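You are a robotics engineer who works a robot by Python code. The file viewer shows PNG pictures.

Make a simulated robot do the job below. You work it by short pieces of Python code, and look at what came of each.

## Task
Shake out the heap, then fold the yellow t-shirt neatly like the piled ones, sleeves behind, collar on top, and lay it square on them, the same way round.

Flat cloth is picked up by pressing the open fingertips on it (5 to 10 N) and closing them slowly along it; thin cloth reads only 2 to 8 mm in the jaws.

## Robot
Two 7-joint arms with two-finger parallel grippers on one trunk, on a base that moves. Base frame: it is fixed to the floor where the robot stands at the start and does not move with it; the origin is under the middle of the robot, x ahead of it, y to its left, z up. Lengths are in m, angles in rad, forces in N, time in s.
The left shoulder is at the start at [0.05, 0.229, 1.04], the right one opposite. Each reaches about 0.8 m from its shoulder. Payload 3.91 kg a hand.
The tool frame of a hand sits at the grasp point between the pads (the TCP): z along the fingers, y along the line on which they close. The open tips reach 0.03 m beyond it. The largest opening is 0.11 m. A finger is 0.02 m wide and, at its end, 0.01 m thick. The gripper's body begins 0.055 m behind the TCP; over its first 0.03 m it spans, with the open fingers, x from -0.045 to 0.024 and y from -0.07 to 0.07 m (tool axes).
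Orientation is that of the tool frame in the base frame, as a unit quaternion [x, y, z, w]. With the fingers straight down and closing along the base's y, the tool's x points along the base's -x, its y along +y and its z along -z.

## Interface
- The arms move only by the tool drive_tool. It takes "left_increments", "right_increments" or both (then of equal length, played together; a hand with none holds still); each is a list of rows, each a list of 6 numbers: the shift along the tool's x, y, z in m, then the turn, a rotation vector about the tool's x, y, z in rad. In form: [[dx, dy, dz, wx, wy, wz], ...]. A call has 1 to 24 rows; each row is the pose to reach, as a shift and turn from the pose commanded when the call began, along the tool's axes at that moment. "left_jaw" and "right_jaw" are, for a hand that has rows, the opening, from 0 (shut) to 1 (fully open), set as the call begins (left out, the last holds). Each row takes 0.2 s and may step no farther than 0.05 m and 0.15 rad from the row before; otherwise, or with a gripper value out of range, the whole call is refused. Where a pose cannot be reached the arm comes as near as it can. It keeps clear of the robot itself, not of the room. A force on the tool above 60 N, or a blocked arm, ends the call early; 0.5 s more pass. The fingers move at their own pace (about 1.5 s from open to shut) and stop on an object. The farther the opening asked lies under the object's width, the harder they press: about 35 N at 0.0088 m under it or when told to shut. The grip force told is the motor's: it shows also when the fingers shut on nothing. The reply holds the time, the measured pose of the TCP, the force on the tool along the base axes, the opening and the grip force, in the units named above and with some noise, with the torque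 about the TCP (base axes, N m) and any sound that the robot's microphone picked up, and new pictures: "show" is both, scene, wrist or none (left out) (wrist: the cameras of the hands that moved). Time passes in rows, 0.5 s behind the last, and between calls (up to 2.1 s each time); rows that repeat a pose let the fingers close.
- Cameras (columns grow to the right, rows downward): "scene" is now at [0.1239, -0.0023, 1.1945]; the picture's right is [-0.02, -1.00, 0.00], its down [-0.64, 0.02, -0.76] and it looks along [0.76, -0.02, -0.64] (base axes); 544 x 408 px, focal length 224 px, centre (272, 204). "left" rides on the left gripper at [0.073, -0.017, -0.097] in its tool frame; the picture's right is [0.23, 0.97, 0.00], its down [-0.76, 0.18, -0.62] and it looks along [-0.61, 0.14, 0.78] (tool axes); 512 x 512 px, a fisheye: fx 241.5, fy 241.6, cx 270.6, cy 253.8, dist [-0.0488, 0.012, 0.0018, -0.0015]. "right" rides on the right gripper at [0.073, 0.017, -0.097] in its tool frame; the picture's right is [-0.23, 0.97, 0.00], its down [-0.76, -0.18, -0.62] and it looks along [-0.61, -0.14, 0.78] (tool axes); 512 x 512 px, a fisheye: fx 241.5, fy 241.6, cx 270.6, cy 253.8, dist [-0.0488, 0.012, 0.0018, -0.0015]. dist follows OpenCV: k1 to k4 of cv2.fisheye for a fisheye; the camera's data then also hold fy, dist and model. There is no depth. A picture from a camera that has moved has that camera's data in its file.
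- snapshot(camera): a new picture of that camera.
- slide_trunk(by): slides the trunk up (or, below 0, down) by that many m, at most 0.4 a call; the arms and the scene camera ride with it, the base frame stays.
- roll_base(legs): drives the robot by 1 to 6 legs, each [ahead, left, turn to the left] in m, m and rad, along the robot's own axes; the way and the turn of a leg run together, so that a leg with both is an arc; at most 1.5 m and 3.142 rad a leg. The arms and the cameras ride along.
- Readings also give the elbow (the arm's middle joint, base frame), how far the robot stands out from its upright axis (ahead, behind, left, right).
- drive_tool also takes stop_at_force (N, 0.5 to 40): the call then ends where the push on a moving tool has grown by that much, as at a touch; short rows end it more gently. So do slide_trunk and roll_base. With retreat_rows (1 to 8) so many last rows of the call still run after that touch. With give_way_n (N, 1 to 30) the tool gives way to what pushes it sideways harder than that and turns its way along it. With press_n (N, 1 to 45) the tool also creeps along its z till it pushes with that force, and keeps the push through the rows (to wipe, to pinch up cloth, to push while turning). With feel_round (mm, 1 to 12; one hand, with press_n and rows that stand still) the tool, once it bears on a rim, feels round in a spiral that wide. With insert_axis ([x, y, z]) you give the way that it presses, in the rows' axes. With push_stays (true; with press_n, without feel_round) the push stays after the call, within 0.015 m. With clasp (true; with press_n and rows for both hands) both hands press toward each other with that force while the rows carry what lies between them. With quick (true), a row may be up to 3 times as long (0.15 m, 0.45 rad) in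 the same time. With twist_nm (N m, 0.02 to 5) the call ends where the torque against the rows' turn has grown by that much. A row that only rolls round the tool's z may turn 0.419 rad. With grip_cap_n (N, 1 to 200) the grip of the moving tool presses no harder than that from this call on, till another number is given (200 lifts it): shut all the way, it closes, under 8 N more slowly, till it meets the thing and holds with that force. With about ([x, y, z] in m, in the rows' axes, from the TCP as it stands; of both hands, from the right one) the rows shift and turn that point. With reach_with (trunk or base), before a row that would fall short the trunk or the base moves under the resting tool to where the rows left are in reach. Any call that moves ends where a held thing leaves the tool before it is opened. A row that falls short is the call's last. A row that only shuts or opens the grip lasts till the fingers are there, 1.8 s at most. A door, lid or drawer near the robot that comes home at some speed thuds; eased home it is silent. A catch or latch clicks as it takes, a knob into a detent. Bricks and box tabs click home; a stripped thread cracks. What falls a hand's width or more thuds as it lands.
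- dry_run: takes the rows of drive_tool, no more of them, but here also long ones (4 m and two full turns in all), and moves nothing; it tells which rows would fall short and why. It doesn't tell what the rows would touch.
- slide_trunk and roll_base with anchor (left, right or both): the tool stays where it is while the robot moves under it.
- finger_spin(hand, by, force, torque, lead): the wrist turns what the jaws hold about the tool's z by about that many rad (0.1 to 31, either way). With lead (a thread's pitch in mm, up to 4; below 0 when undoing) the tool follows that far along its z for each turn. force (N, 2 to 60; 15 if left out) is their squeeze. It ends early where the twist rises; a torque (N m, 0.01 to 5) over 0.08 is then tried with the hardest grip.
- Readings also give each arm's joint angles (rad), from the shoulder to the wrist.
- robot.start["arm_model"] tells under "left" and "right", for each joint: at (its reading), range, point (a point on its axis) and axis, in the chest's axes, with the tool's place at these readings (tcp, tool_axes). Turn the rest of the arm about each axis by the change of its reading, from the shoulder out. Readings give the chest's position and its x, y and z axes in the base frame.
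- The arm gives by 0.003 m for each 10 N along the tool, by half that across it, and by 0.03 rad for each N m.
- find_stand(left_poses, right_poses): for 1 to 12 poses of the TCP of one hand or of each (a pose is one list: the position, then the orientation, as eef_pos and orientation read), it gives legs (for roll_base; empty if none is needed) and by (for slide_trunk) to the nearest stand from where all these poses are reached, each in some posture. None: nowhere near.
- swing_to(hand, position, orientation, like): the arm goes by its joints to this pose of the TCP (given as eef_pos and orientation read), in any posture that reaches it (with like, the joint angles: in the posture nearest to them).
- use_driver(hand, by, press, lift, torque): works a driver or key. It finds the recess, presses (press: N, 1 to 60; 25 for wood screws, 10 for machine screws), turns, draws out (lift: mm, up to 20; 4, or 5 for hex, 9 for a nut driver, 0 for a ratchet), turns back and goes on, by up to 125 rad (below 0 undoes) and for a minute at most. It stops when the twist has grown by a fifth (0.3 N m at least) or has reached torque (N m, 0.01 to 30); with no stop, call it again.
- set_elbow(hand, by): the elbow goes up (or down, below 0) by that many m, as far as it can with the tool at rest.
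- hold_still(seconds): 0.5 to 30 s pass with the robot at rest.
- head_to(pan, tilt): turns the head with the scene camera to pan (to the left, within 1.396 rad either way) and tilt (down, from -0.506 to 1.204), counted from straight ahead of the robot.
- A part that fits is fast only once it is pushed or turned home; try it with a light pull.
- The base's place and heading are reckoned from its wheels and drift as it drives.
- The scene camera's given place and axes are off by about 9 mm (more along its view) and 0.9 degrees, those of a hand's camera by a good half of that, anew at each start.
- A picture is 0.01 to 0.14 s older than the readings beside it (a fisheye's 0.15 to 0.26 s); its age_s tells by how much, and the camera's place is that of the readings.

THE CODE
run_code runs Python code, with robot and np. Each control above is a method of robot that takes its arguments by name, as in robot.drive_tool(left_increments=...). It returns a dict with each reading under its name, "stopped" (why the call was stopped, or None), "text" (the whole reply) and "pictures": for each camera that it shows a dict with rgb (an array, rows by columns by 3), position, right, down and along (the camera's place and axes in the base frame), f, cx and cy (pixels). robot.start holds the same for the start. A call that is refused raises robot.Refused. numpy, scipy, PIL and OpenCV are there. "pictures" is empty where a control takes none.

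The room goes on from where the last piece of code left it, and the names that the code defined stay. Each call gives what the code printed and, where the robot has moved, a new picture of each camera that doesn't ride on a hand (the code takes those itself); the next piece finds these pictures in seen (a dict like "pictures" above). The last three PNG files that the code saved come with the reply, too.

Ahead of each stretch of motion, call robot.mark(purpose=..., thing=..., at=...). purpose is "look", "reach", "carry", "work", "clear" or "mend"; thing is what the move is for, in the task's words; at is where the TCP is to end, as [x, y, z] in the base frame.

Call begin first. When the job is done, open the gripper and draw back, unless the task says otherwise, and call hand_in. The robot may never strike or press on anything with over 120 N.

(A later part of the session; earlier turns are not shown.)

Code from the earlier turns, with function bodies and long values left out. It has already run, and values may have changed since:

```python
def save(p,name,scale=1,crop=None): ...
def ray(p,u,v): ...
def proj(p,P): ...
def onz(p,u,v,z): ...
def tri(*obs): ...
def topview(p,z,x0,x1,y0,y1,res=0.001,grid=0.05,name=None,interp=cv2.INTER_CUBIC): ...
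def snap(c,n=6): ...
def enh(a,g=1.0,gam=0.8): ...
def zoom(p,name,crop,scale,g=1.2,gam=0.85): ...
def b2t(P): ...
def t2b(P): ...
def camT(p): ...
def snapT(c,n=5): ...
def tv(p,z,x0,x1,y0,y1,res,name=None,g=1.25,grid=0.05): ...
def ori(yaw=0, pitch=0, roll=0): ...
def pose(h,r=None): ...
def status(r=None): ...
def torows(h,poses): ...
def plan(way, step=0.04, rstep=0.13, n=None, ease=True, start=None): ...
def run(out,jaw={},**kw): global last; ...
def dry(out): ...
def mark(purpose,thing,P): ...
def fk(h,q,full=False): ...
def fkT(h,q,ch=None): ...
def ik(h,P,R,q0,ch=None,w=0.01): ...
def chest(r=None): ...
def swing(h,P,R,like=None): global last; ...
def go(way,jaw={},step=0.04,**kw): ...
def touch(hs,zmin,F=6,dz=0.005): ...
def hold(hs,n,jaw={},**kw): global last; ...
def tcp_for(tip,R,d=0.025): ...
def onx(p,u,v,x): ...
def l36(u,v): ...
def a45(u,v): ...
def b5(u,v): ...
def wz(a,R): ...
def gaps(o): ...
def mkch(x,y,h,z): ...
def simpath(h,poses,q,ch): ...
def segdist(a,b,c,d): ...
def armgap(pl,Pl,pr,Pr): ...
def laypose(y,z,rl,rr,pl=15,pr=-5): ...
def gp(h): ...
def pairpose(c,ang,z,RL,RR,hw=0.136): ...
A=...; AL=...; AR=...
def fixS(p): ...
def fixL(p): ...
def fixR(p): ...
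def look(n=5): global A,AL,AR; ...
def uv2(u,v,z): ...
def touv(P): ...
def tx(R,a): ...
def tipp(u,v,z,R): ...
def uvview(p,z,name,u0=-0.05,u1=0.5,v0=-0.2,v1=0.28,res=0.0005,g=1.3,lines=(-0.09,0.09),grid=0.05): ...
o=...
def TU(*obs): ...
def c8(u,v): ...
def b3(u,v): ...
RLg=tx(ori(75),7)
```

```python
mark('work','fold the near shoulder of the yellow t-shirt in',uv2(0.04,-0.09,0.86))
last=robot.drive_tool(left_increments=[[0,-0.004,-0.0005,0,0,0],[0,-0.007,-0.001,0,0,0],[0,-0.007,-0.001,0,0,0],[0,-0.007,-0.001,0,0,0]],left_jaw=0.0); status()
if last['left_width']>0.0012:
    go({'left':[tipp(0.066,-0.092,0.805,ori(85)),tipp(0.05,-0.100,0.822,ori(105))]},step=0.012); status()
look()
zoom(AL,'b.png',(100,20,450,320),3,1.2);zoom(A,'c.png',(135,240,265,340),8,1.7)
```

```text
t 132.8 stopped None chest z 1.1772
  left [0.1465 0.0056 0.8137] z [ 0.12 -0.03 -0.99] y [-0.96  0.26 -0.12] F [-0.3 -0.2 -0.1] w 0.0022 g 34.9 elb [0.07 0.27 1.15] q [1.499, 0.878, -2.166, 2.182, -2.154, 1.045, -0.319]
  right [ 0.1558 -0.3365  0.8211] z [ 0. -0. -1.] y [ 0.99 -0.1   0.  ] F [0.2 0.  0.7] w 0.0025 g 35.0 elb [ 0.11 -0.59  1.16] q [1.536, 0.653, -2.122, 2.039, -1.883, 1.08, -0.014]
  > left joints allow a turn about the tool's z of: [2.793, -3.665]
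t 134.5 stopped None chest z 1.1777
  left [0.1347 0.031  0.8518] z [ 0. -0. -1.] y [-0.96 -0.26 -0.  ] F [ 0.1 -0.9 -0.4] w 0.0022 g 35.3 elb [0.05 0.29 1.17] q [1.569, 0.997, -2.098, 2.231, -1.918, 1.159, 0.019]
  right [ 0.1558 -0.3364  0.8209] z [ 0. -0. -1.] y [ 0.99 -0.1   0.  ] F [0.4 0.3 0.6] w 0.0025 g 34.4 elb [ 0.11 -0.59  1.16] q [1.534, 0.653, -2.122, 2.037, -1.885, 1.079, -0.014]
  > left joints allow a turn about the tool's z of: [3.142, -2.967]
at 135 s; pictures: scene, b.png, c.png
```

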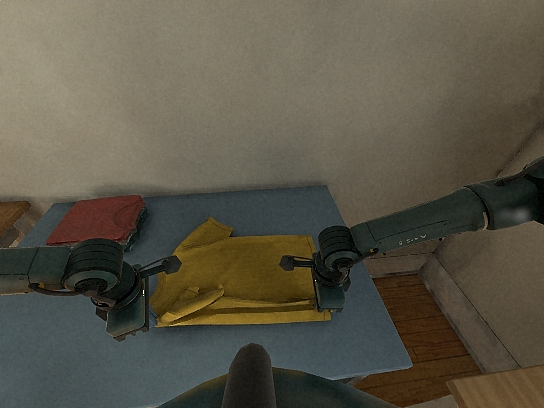

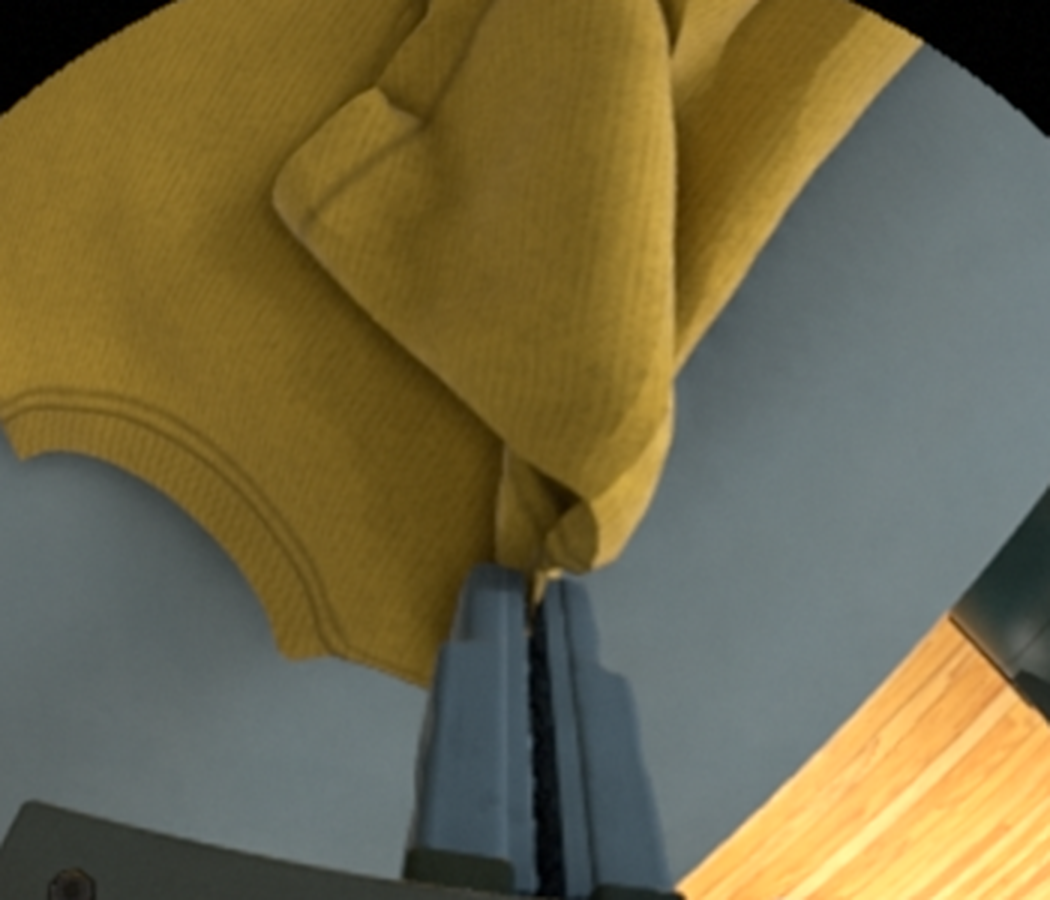

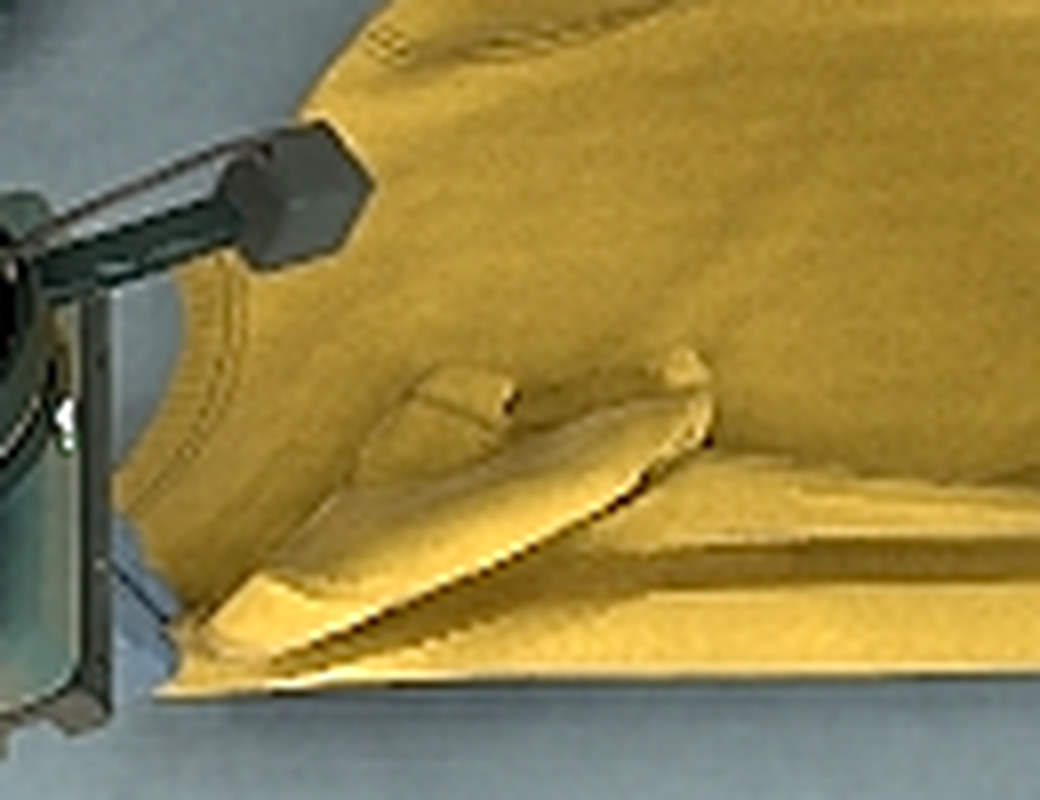

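```python
mark('work','fold the near shoulder of the yellow t-shirt in',uv2(0.052,-0.05,0.83))
go({'left':[tipp(0.05,-0.075,0.826,ori(116)),tipp(0.051,-0.050,0.815,ori(126)),tipp(0.053,-0.043,0.799,ori(130))]},step=0.012); status()
look()
uvview(AL,0.788,'a.png',g=1.3); uvview(AR,0.788,'b.png'); zoom(A,'c.png',(135,200,345,340),5.5,1.7)
```

```text
t 136.5 stopped None chest z 1.1778
  left [0.1907 0.0216 0.8297] z [ 0.  0. -1.] y [-0.77 -0.64 -0.  ] F [-0.1 -0.  -0.4] w 0.0022 g 34.6 elb [0.08 0.27 1.15] q [1.487, 0.876, -2.016, 1.99, -1.848, 1.136, 0.33]
  right [ 0.1558 -0.3365  0.8211] z [ 0. -0. -1.] y [ 0.99 -0.1   0.  ] F [0.1 0.  0.5] w 0.0025 g 34.8 elb [ 0.11 -0.59  1.16] q [1.534, 0.653, -2.122, 2.037, -1.883, 1.079, -0.014]
  > left joints allow a turn about the tool's z of: [3.316, -2.793]
at 137 s; pictures: scene, a.png, b.png, c.png
```

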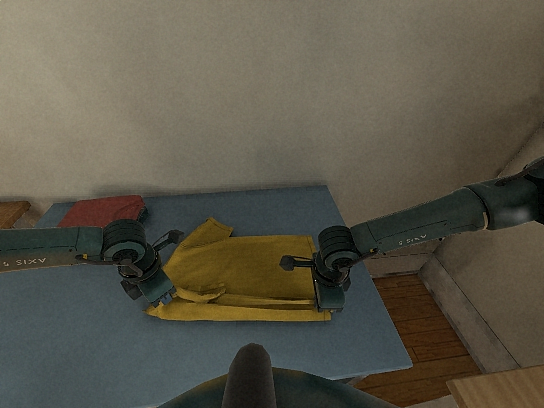

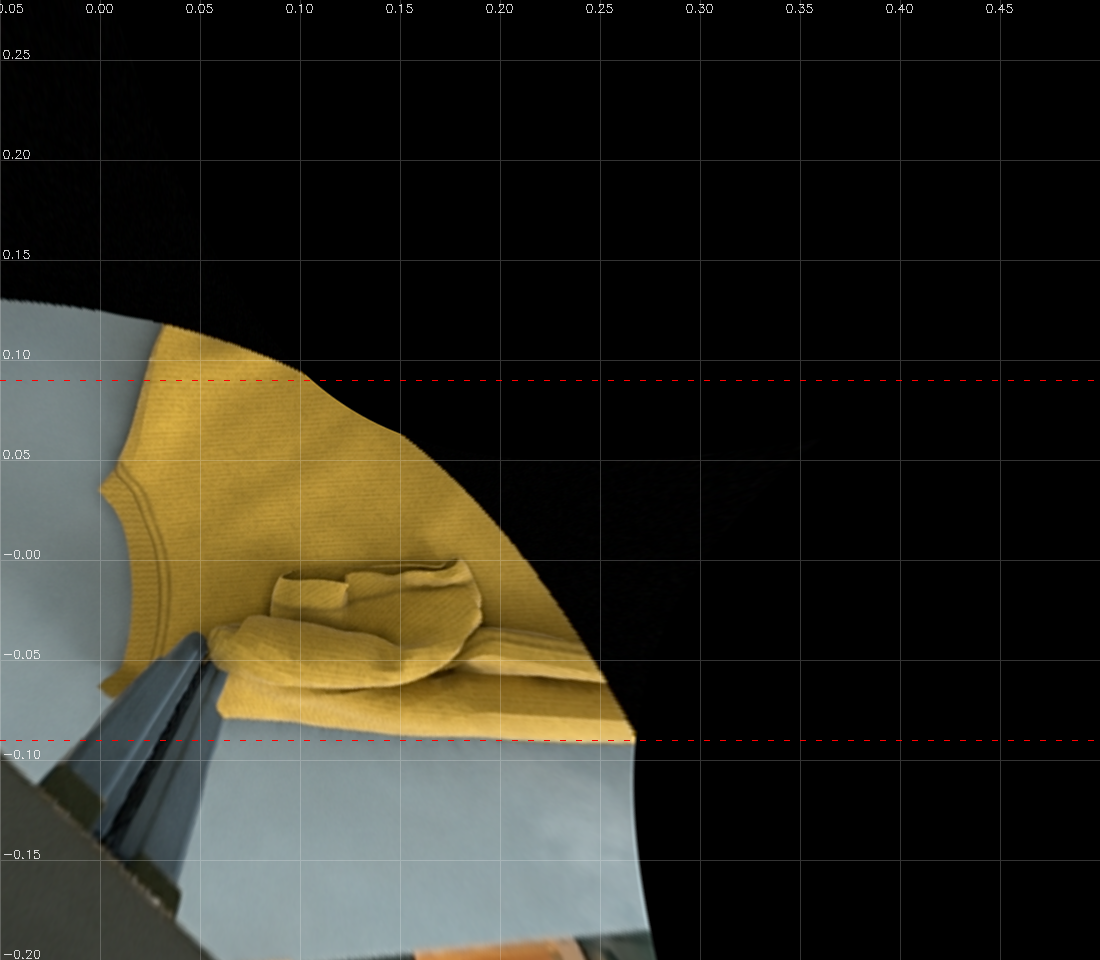

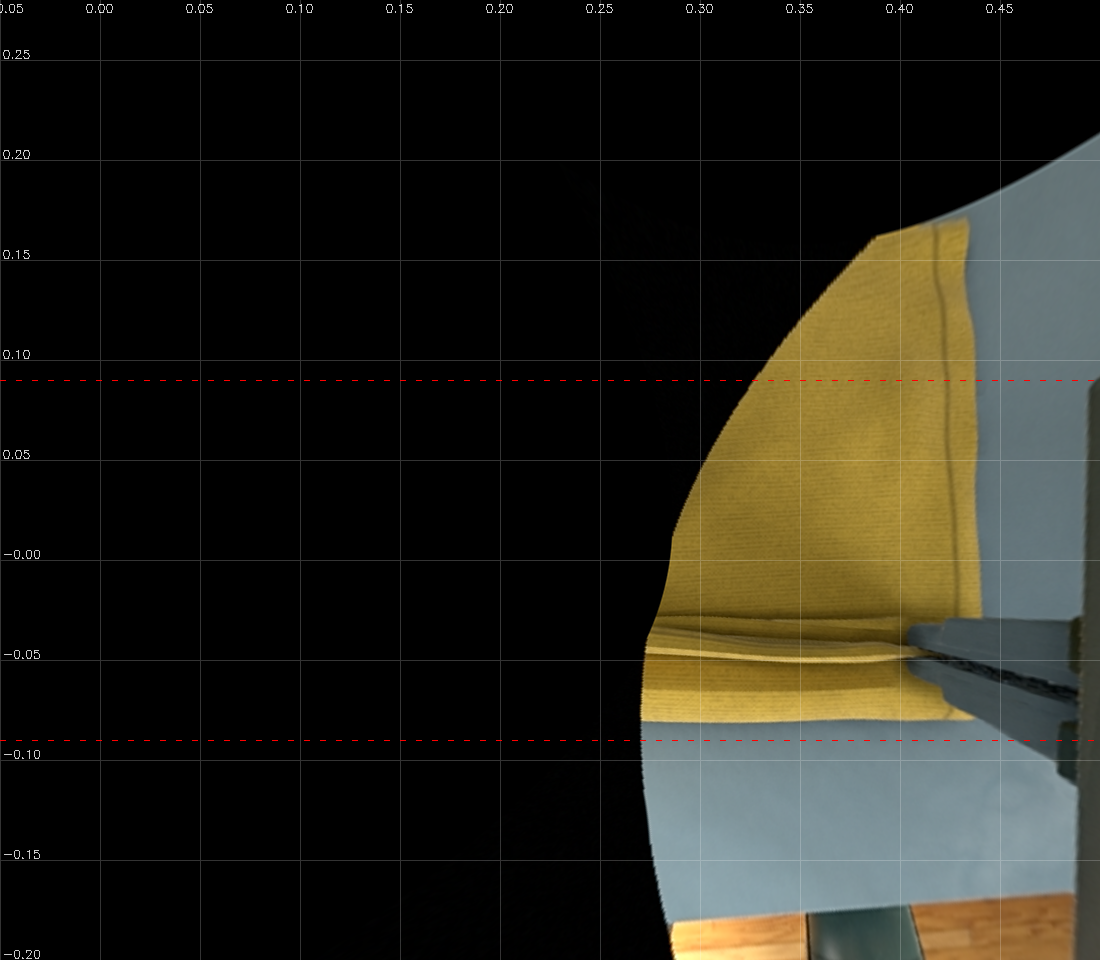

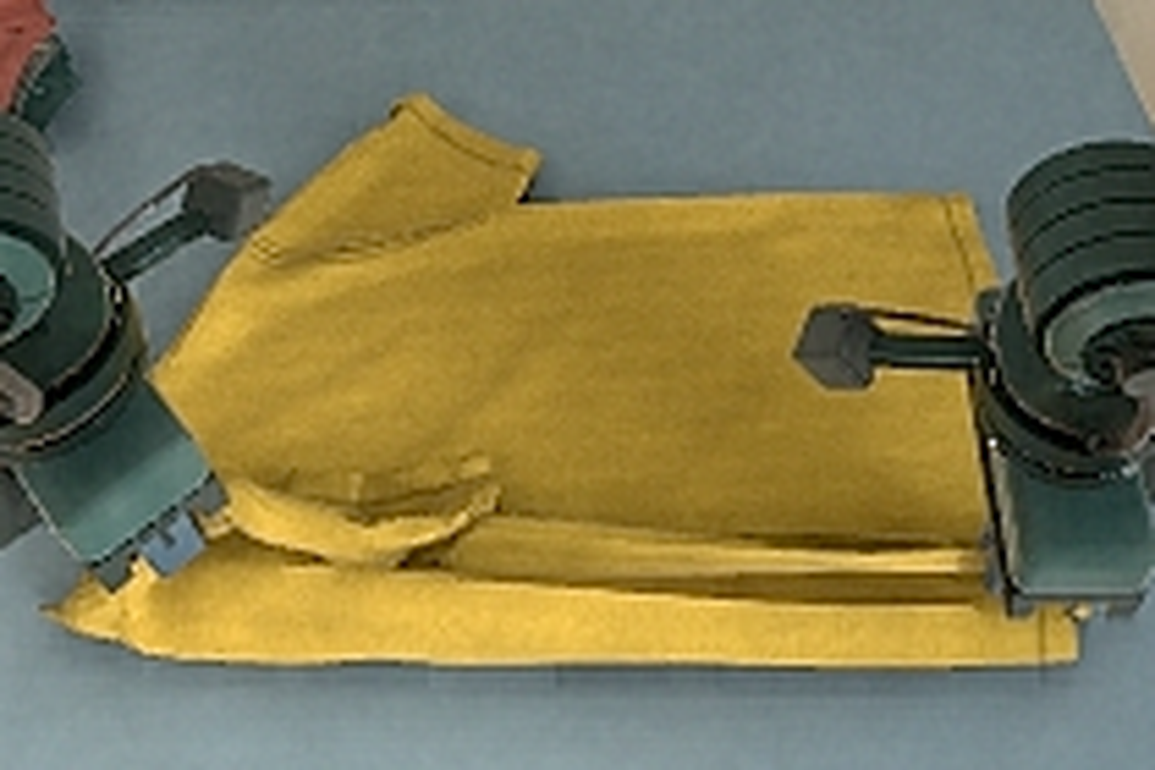

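```python
go({'left':[tipp(0.053,-0.058,0.793,ori(126))]},step=0.01)
mark('reach','the near sleeve of the yellow t-shirt',uv2(0.13,-0.01,0.88))
hold(['left'],1,jaw={'left':0.2})
go({'left':[tipp(0.048,-0.058,0.835,ori(122)),tipp(0.095,-0.012,0.875,ori(88))]},step=0.03,jaw={'left':0.3}); status()
look()
uvview(AL,0.79,'a.png',u0=-0.04,u1=0.26,v0=-0.15,v1=0.1,res=0.00028,grid=0.02); zoom(A,'c.png',(135,240,265,340),8,1.7); zoom(AL,'b.png',(100,20,450,320),3,1.2)
```

```text
t 139.7 stopped None chest z 1.1771
  left [ 0.2192 -0.0224  0.9058] z [-0.01 -0.   -1.  ] y [-1.    0.04  0.01] F [ 0.1 -0.7 -0.4] w 0.0333 g 0.1 elb [0.1  0.24 1.19] q [1.667, 0.754, -1.958, 1.958, -1.621, 1.246, -0.391]
  right [ 0.1558 -0.3364  0.8211] z [ 0. -0. -1.] y [ 0.99 -0.1   0.  ] F [-0.   0.3  0.5] w 0.0025 g 35.3 elb [ 0.11 -0.59  1.16] q [1.536, 0.653, -2.122, 2.039, -1.883, 1.08, -0.014]
  > left joints allow a turn about the tool's z of: [2.618, -3.316]
at 140 s; pictures: scene, a.png, c.png, b.png
```

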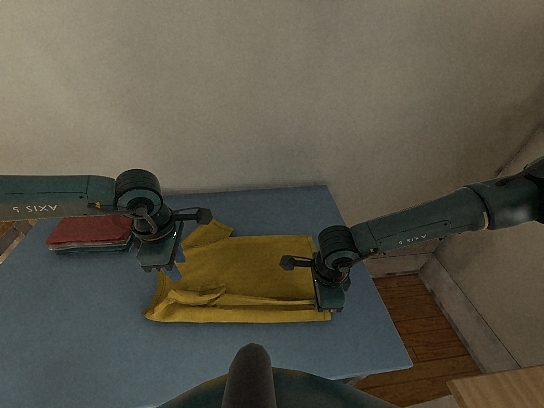

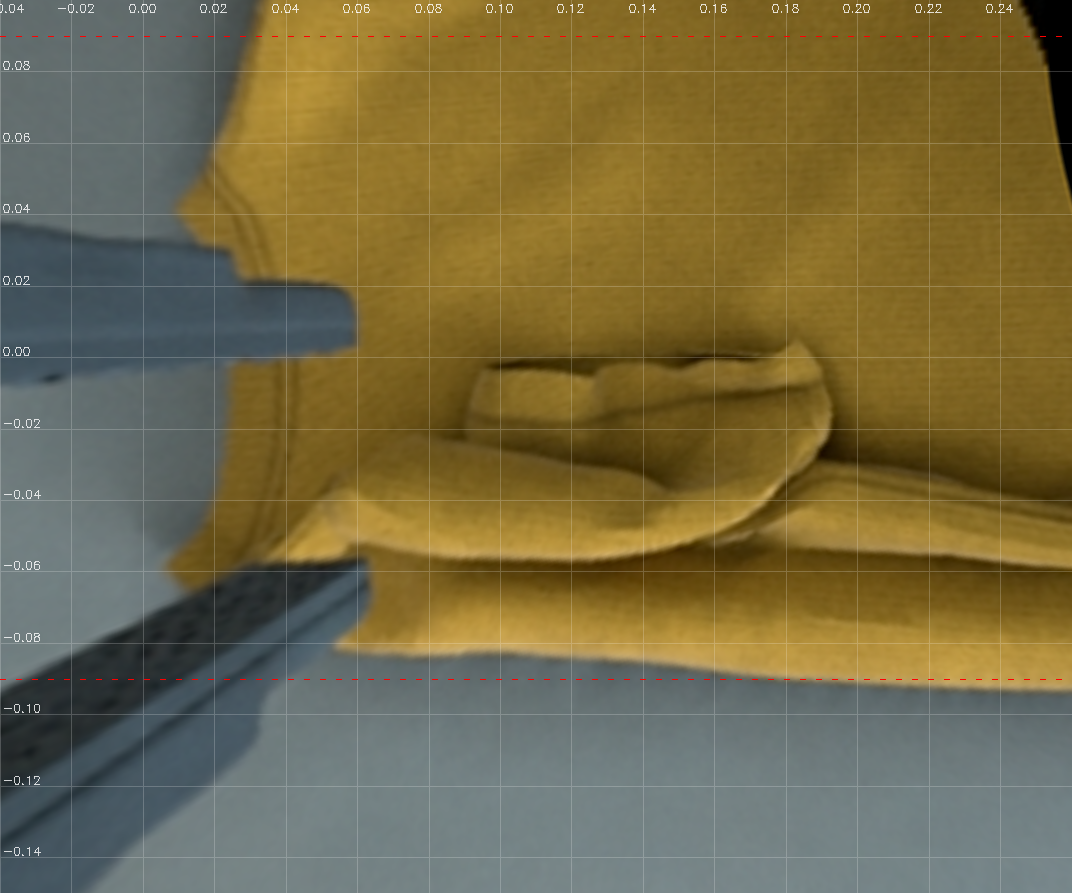

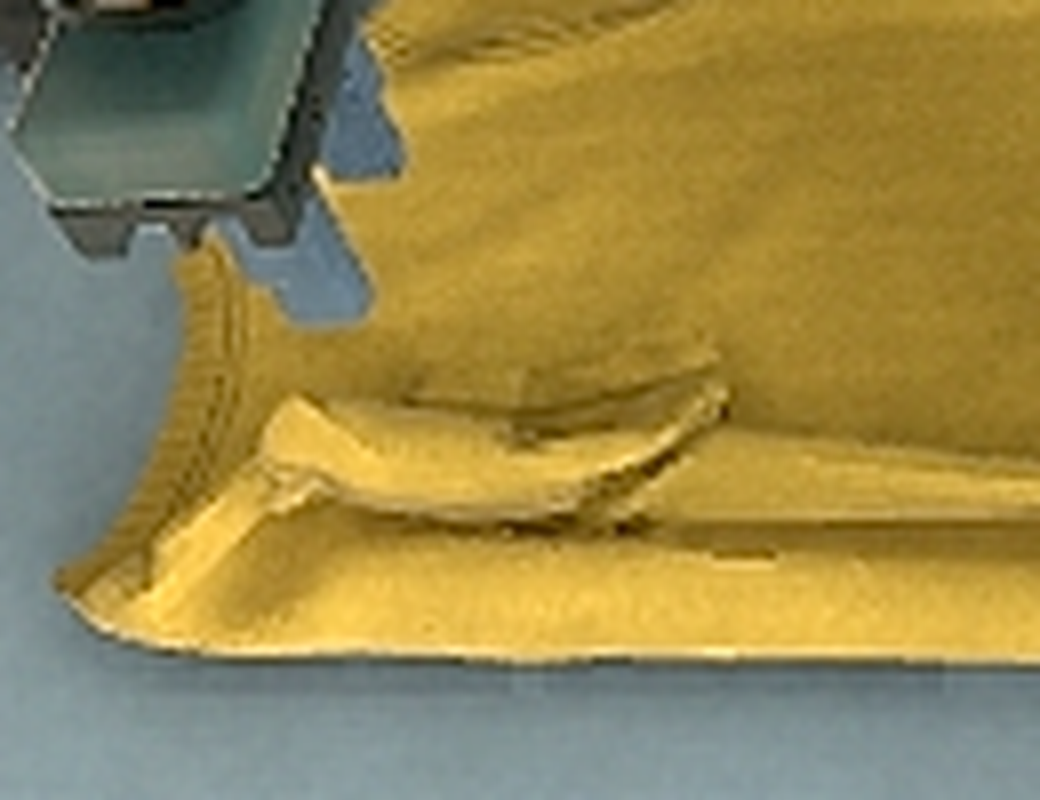

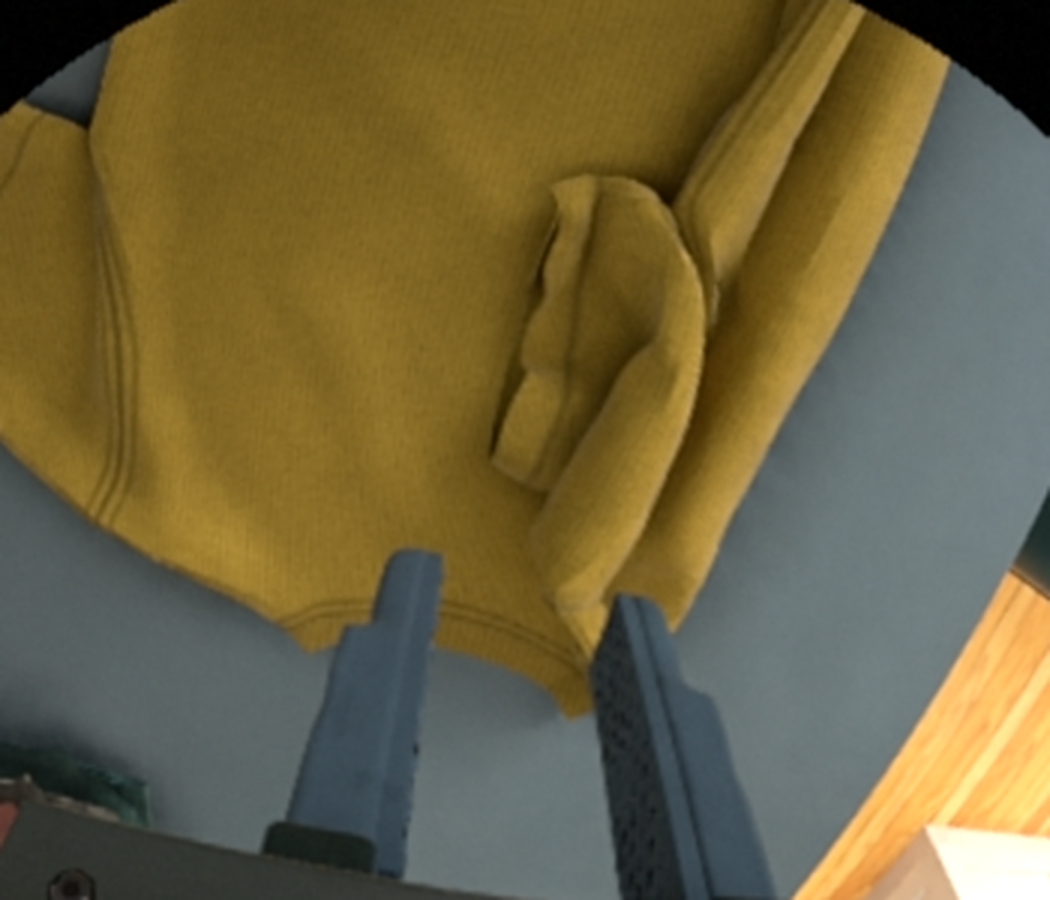

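```python
RLg=tx(ori(87),1)
go({'left':[tipp(0.137,0.002,0.83,RLg),tipp(0.137,-0.002,0.805,RLg),tipp(0.137,-0.005,0.793,RLg),tipp(0.137,-0.005,0.7835,RLg)]},jaw={'left':0.28},step=0.02); status()
look()
zoom(AL,'b.png',(130,70,430,320),3,1.3)
```

```text
t 141.5 stopped None chest z 1.1771
  left [ 0.2199 -0.065   0.8128] z [ 0.02  0.   -1.  ] y [-1.    0.05 -0.02] F [-0.2 -0.   0. ] w 0.0302 g 0.4 elb [0.13 0.19 1.14] q [1.464, 0.564, -2.012, 1.799, -1.808, 1.108, -0.293]
  right [ 0.1558 -0.3365  0.8211] z [ 0. -0. -1.] y [ 0.99 -0.1   0.  ] F [0.2 0.3 0.4] w 0.0025 g 35.0 elb [ 0.11 -0.59  1.16] q [1.536, 0.653, -2.122, 2.039, -1.883, 1.08, -0.014]
  > left joints allow a turn about the tool's z of: [2.618, -3.316]
at 142 s; pictures: scene, b.png
```

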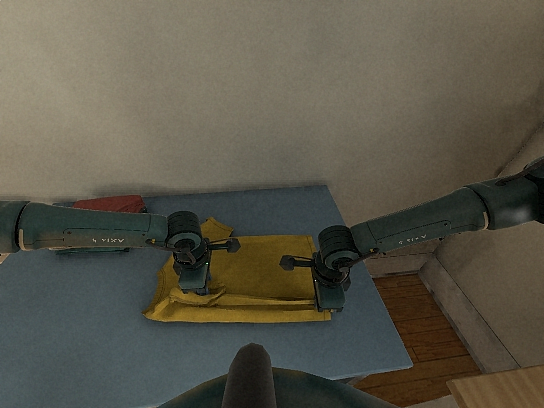

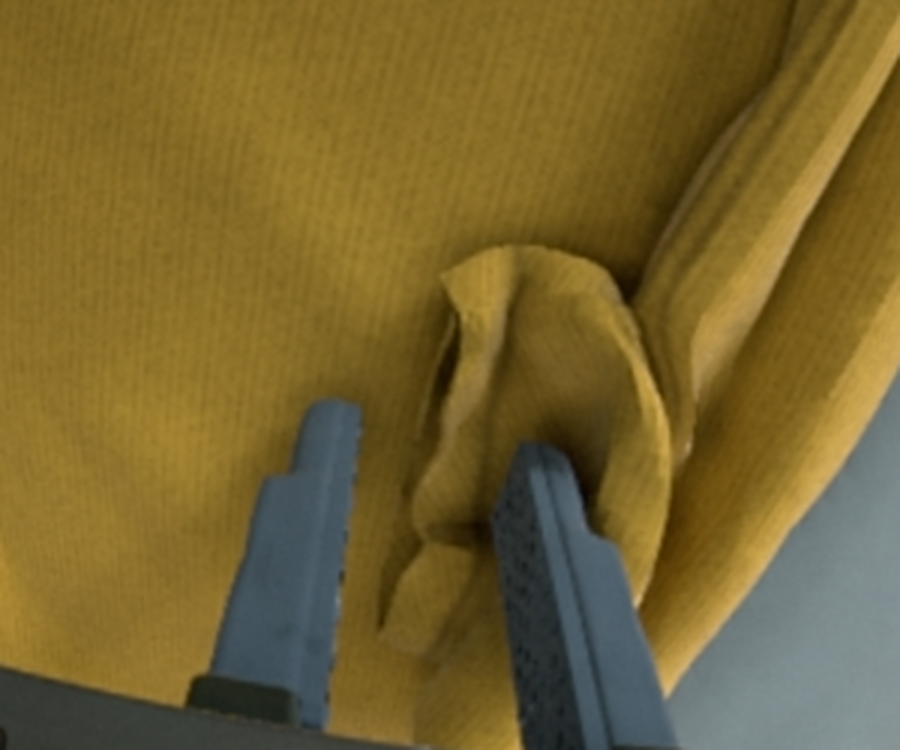

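```python
mark('work','the near sleeve of the yellow t-shirt',uv2(0.137,0.035,0.83))
last=robot.drive_tool(left_increments=[[0,0.005,0,0,0,0],[0,0.009,0,0,0,0],[0,0.009,0,0,0,0]],left_jaw=0.0); status()
if last['left_width']>0.0012:
    go({'left':[tipp(0.137,-0.008,0.803,ori(85)),tipp(0.138,0.018,0.806,ori(78))]},step=0.012); status()
look()
zoom(AL,'b.png',(100,20,450,320),3,1.3); zoom(A,'c.png',(135,200,345,340),5.5,1.7)
```

```text
t 142.2 stopped None chest z 1.1771
  left [ 0.2111 -0.0646  0.8133] z [ 0.02  0.   -1.  ] y [-1.    0.06 -0.02] F [-0.6 -0.3  0.9] w 0.0025 g 34.7 elb [0.13 0.19 1.14] q [1.464, 0.576, -2.018, 1.836, -1.827, 1.112, -0.265]
  right [ 0.1558 -0.3365  0.8211] z [ 0. -0. -1.] y [ 0.99 -0.1   0.  ] F [0.2 0.4 0.3] w 0.0025 g 34.5 elb [ 0.11 -0.59  1.16] q [1.536, 0.653, -2.122, 2.039, -1.883, 1.08, -0.014]
  > left joints allow a turn about the tool's z of: [2.793, -3.316]
t 143.6 stopped None chest z 1.1786
  left [ 0.2438 -0.0679  0.8357] z [ 0.  0. -1.] y [-0.98  0.2  -0.  ] F [-0.3 -0.5 -0.5] w 0.0025 g 34.3 elb [0.14 0.18 1.16] q [1.513, 0.541, -1.991, 1.73, -1.703, 1.136, -0.525]
  right [ 0.1558 -0.3365  0.821 ] z [ 0. -0. -1.] y [ 0.99 -0.1   0.  ] F [-0.1 -0.   0.2] w 0.0025 g 34.5 elb [ 0.11 -0.59  1.16] q [1.532, 0.653, -2.122, 2.035, -1.885, 1.079, -0.014]
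  > left joints allow a turn about the tool's z of: [2.443, -3.491]
at 144 s; pictures: scene, b.png, c.png
```

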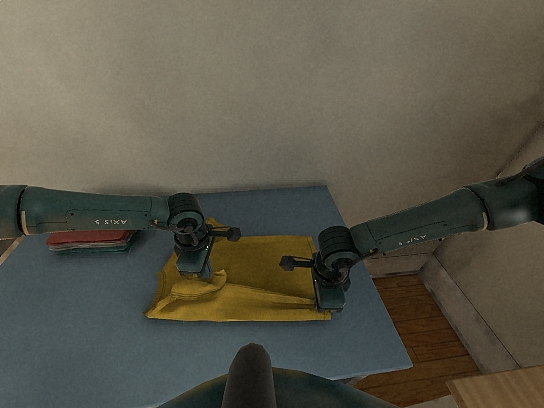

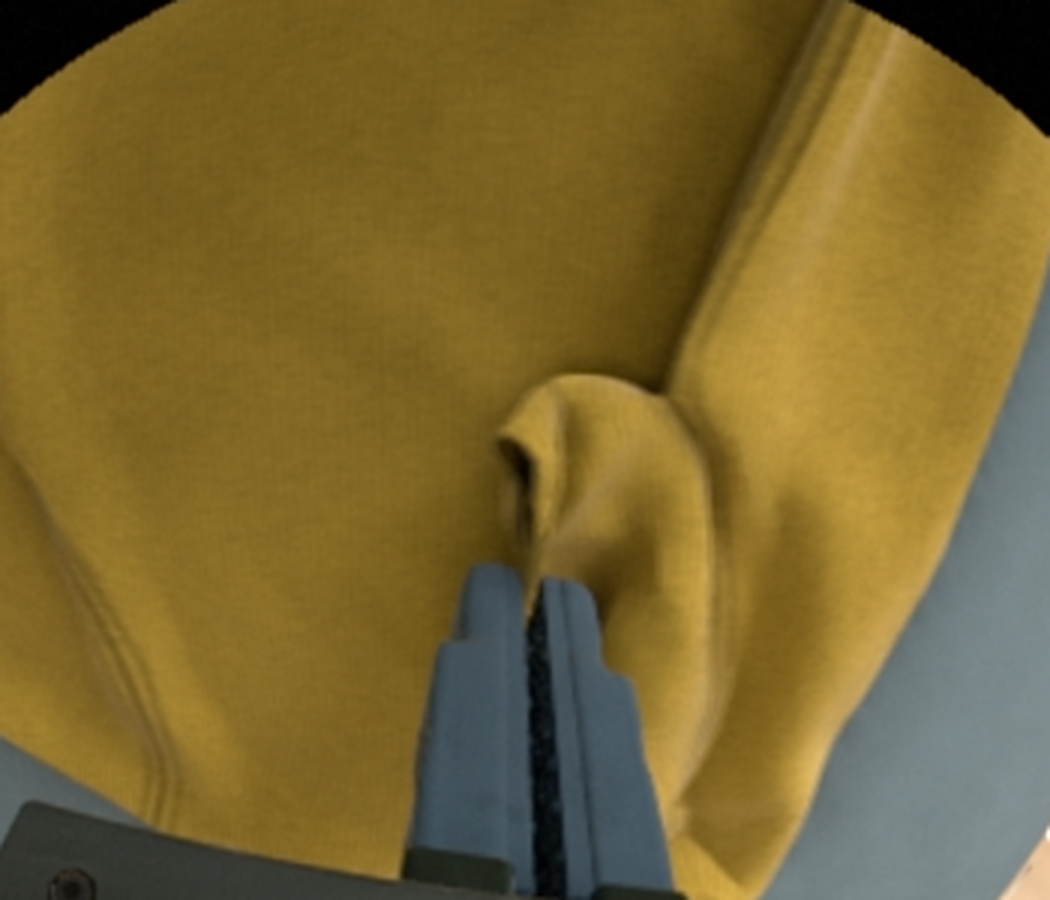

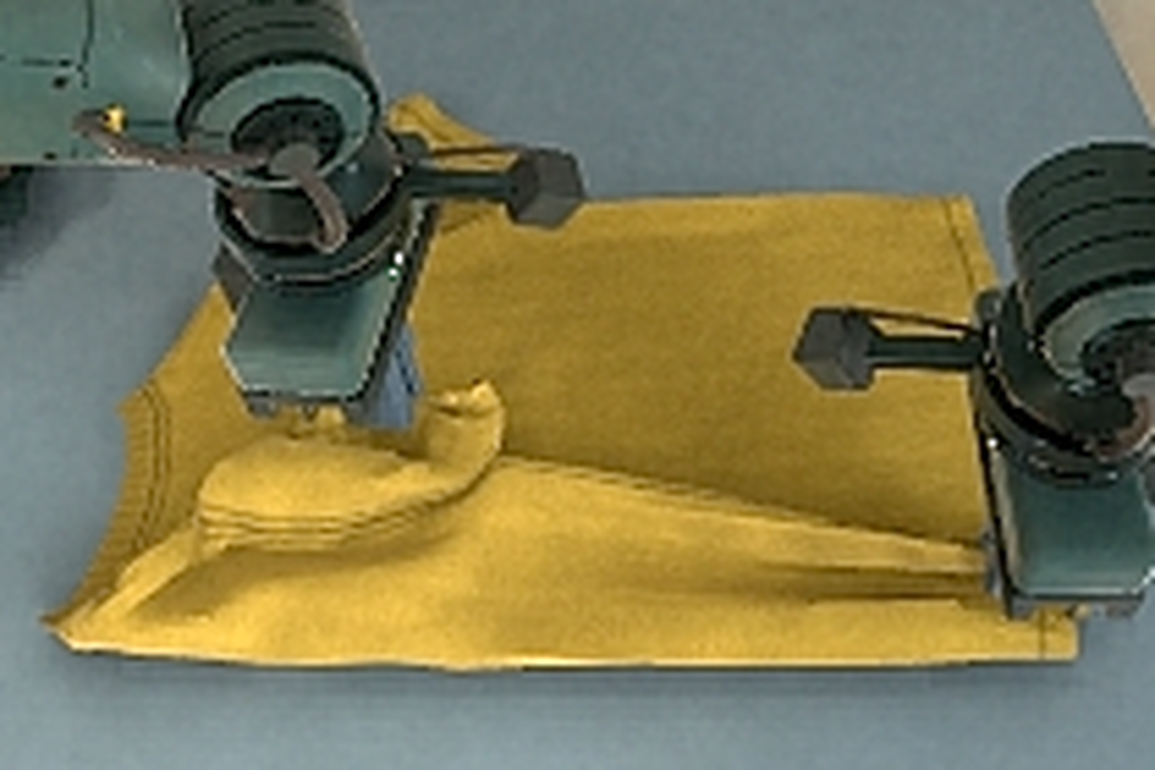

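```python
go({'left':[tipp(0.138,0.024,0.790,ori(76))]},step=0.01)
mark('reach','the far sleeve and hem corner of the yellow t-shirt',uv2(0.11,0.2,0.95))
hold(['left','right'],1,jaw={'left':0.25,'right':0.25})
PL,_=pose('left'); PR,_=pose('right')
o=plan({'left':[(PL+[0.002,0,0.045],None),((0.33,0.03,0.99),ori(84.5,10))],'right':[(PR+[0.002,0,0.045],None),((0.27,-0.33,0.99),ori(-95.5))]},step=0.04); d=dry(o)
if 'every row' in d['text']:
    run(o,jaw={'left':0.4,'right':0.4}); status()
look()
uvview(AL,0.784,'a.png',g=1.3); uvview(AR,0.784,'b.png'); uvview(A,0.784,'c.png',g=1.7);
```

```text
dry(7 rows): every row is in reach
t 147.4 stopped None chest z 1.1781
  left [0.3303 0.0313 0.9906] z [ 0.18 -0.   -0.98] y [-0.98  0.09 -0.18] F [ 0.1 -0.6 -0.1] w 0.0437 g 0.1 elb [0.09 0.25 1.22] q [1.798, 0.792, -1.885, 1.686, -1.567, 1.292, -0.759]
  right [ 0.2709 -0.3284  0.9891] z [-0. -0. -1.] y [ 1.   -0.09 -0.  ] F [0.2 0.  0.1] w 0.0445 g 0.0 elb [ 0.11 -0.58  1.24] q [1.812, 0.592, -1.885, 1.724, -1.395, 1.37, -0.412]
  > left joints allow a turn about the tool's z of: [2.094, -3.665]
  > right joints allow a turn about the tool's z of: [3.665, -2.443]
at 147 s; pictures: scene, a.png, b.png, c.png
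```

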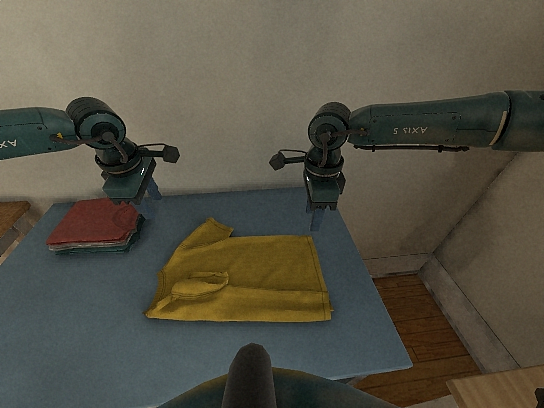

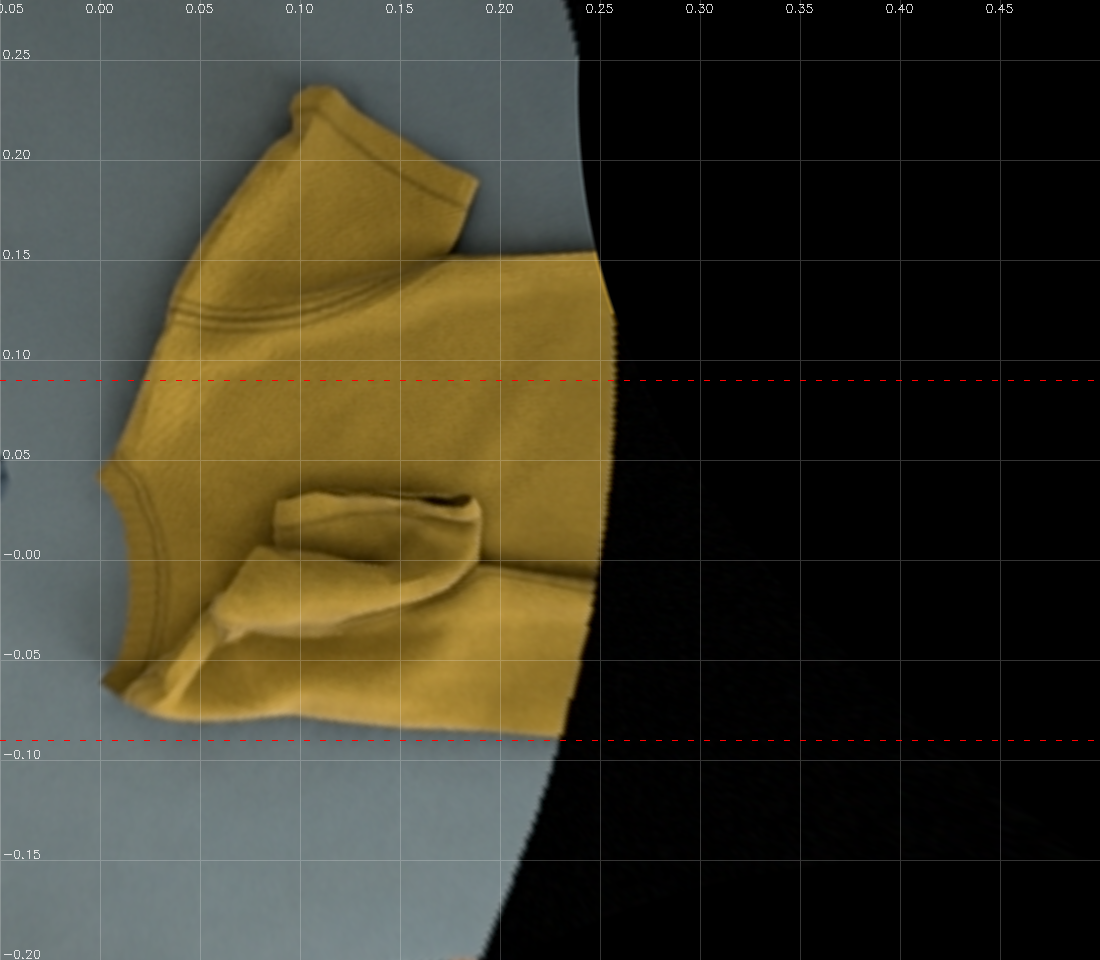

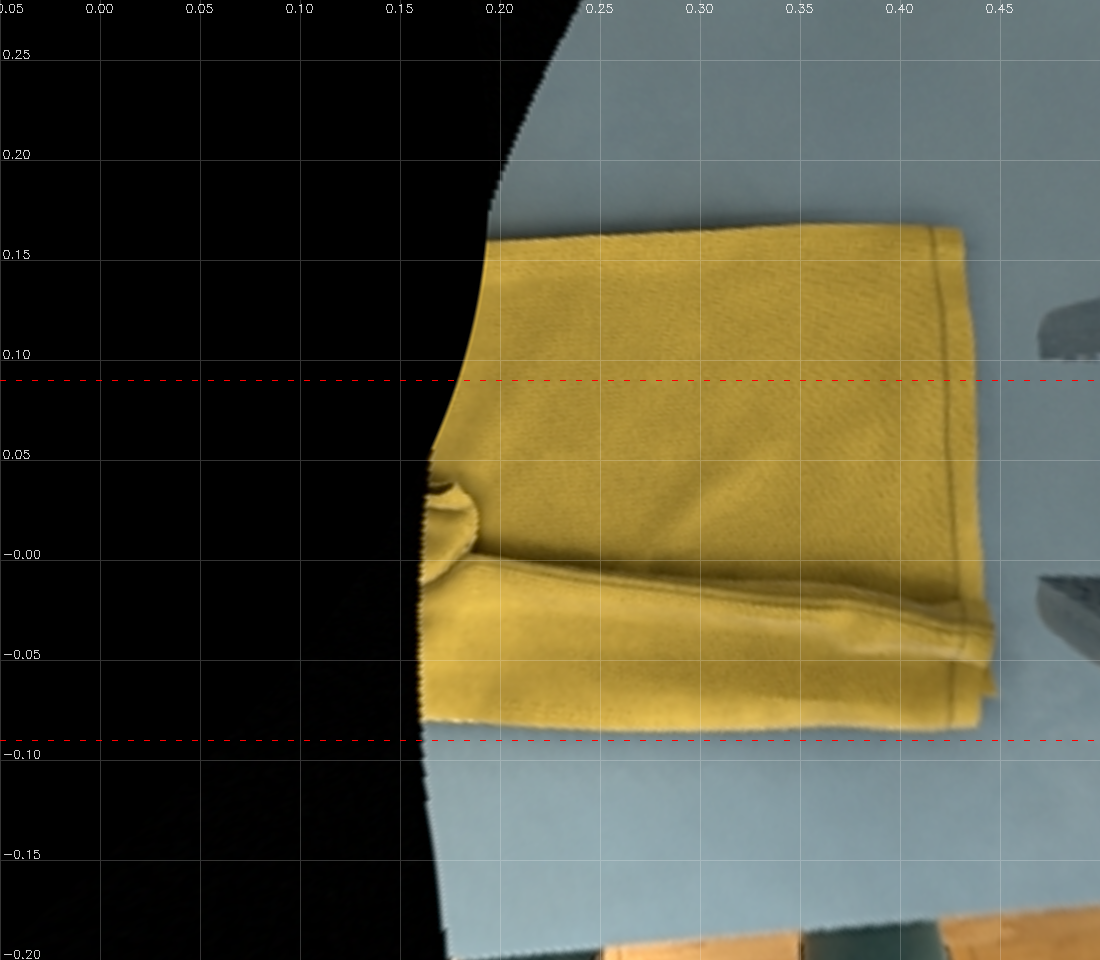

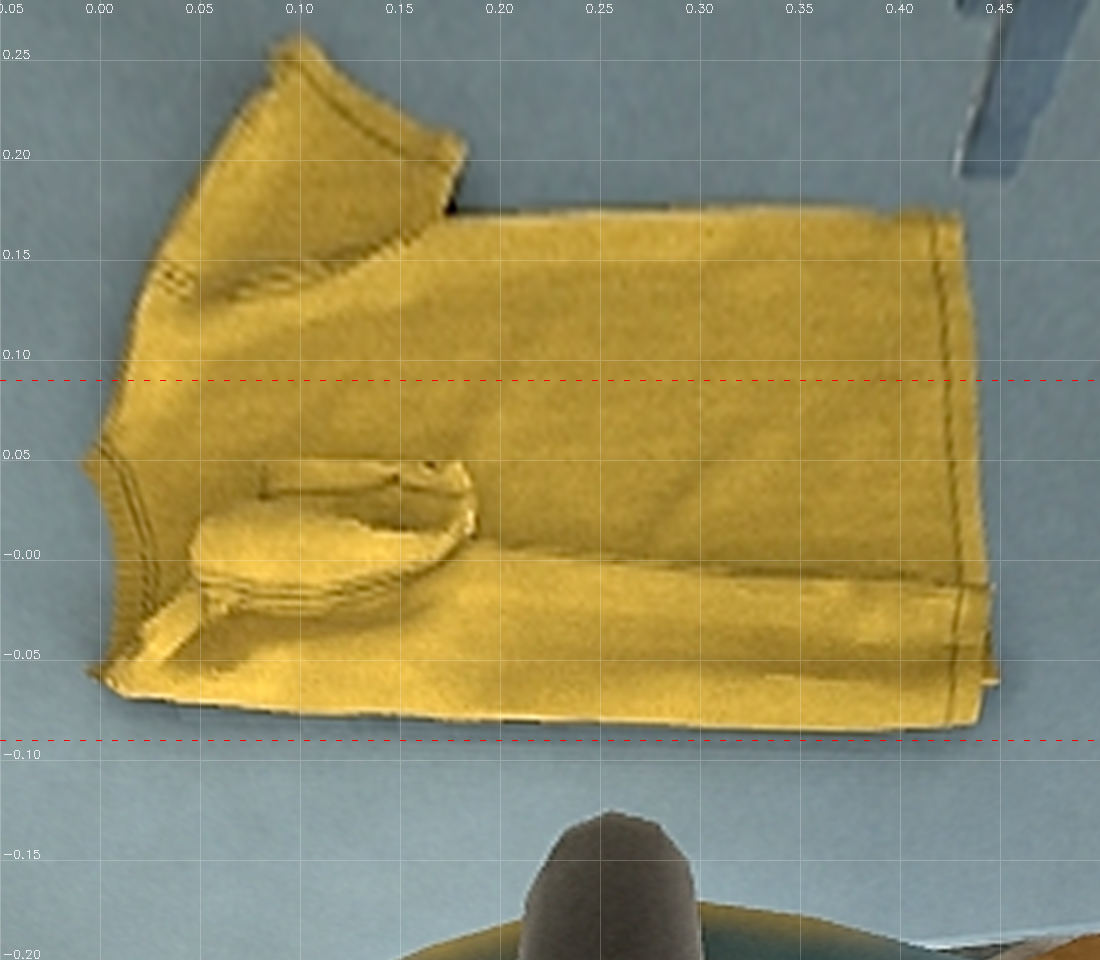

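```python
RLg=ori(130)
mark('mend','the near shoulder of the yellow t-shirt',uv2(0.05,-0.038,0.82))
o=plan({'left':[tipp(0.048,-0.036,0.86,RLg),tipp(0.050,-0.038,0.822,RLg)]},step=0.04); d=dry(o)
if 'every row' in d['text']:
    run(o,jaw={'left':0.3}); status()
look()
uvview(AL,0.797,'a.png',u0=-0.04,u1=0.2,v0=-0.12,v1=0.08,res=0.00022,grid=0.02); zoom(AL,'b.png',(130,40,430,300),3.4,1.3)
```

```text
dry(8 rows): every row is in reach
t 149.3 stopped None chest z 1.1783
  left [0.1951 0.0239 0.8516] z [-0.  0. -1.] y [-0.76 -0.65  0.  ] F [-0.1 -0.1  0.1] w 0.0325 g 0.1 elb [0.07 0.27 1.17] q [1.552, 0.892, -2.021, 2.009, -1.789, 1.159, 0.314]
  right [ 0.2709 -0.3285  0.989 ] z [-0. -0. -1.] y [ 1.   -0.09 -0.  ] F [-0.3 -0.  -0.3] w 0.0445 g 0.0 elb [ 0.11 -0.58  1.24] q [1.812, 0.592, -1.885, 1.726, -1.396, 1.368, -0.41]
  > left joints allow a turn about the tool's z of: [3.316, -2.618]
at 149 s; pictures: scene, a.png, b.png
```

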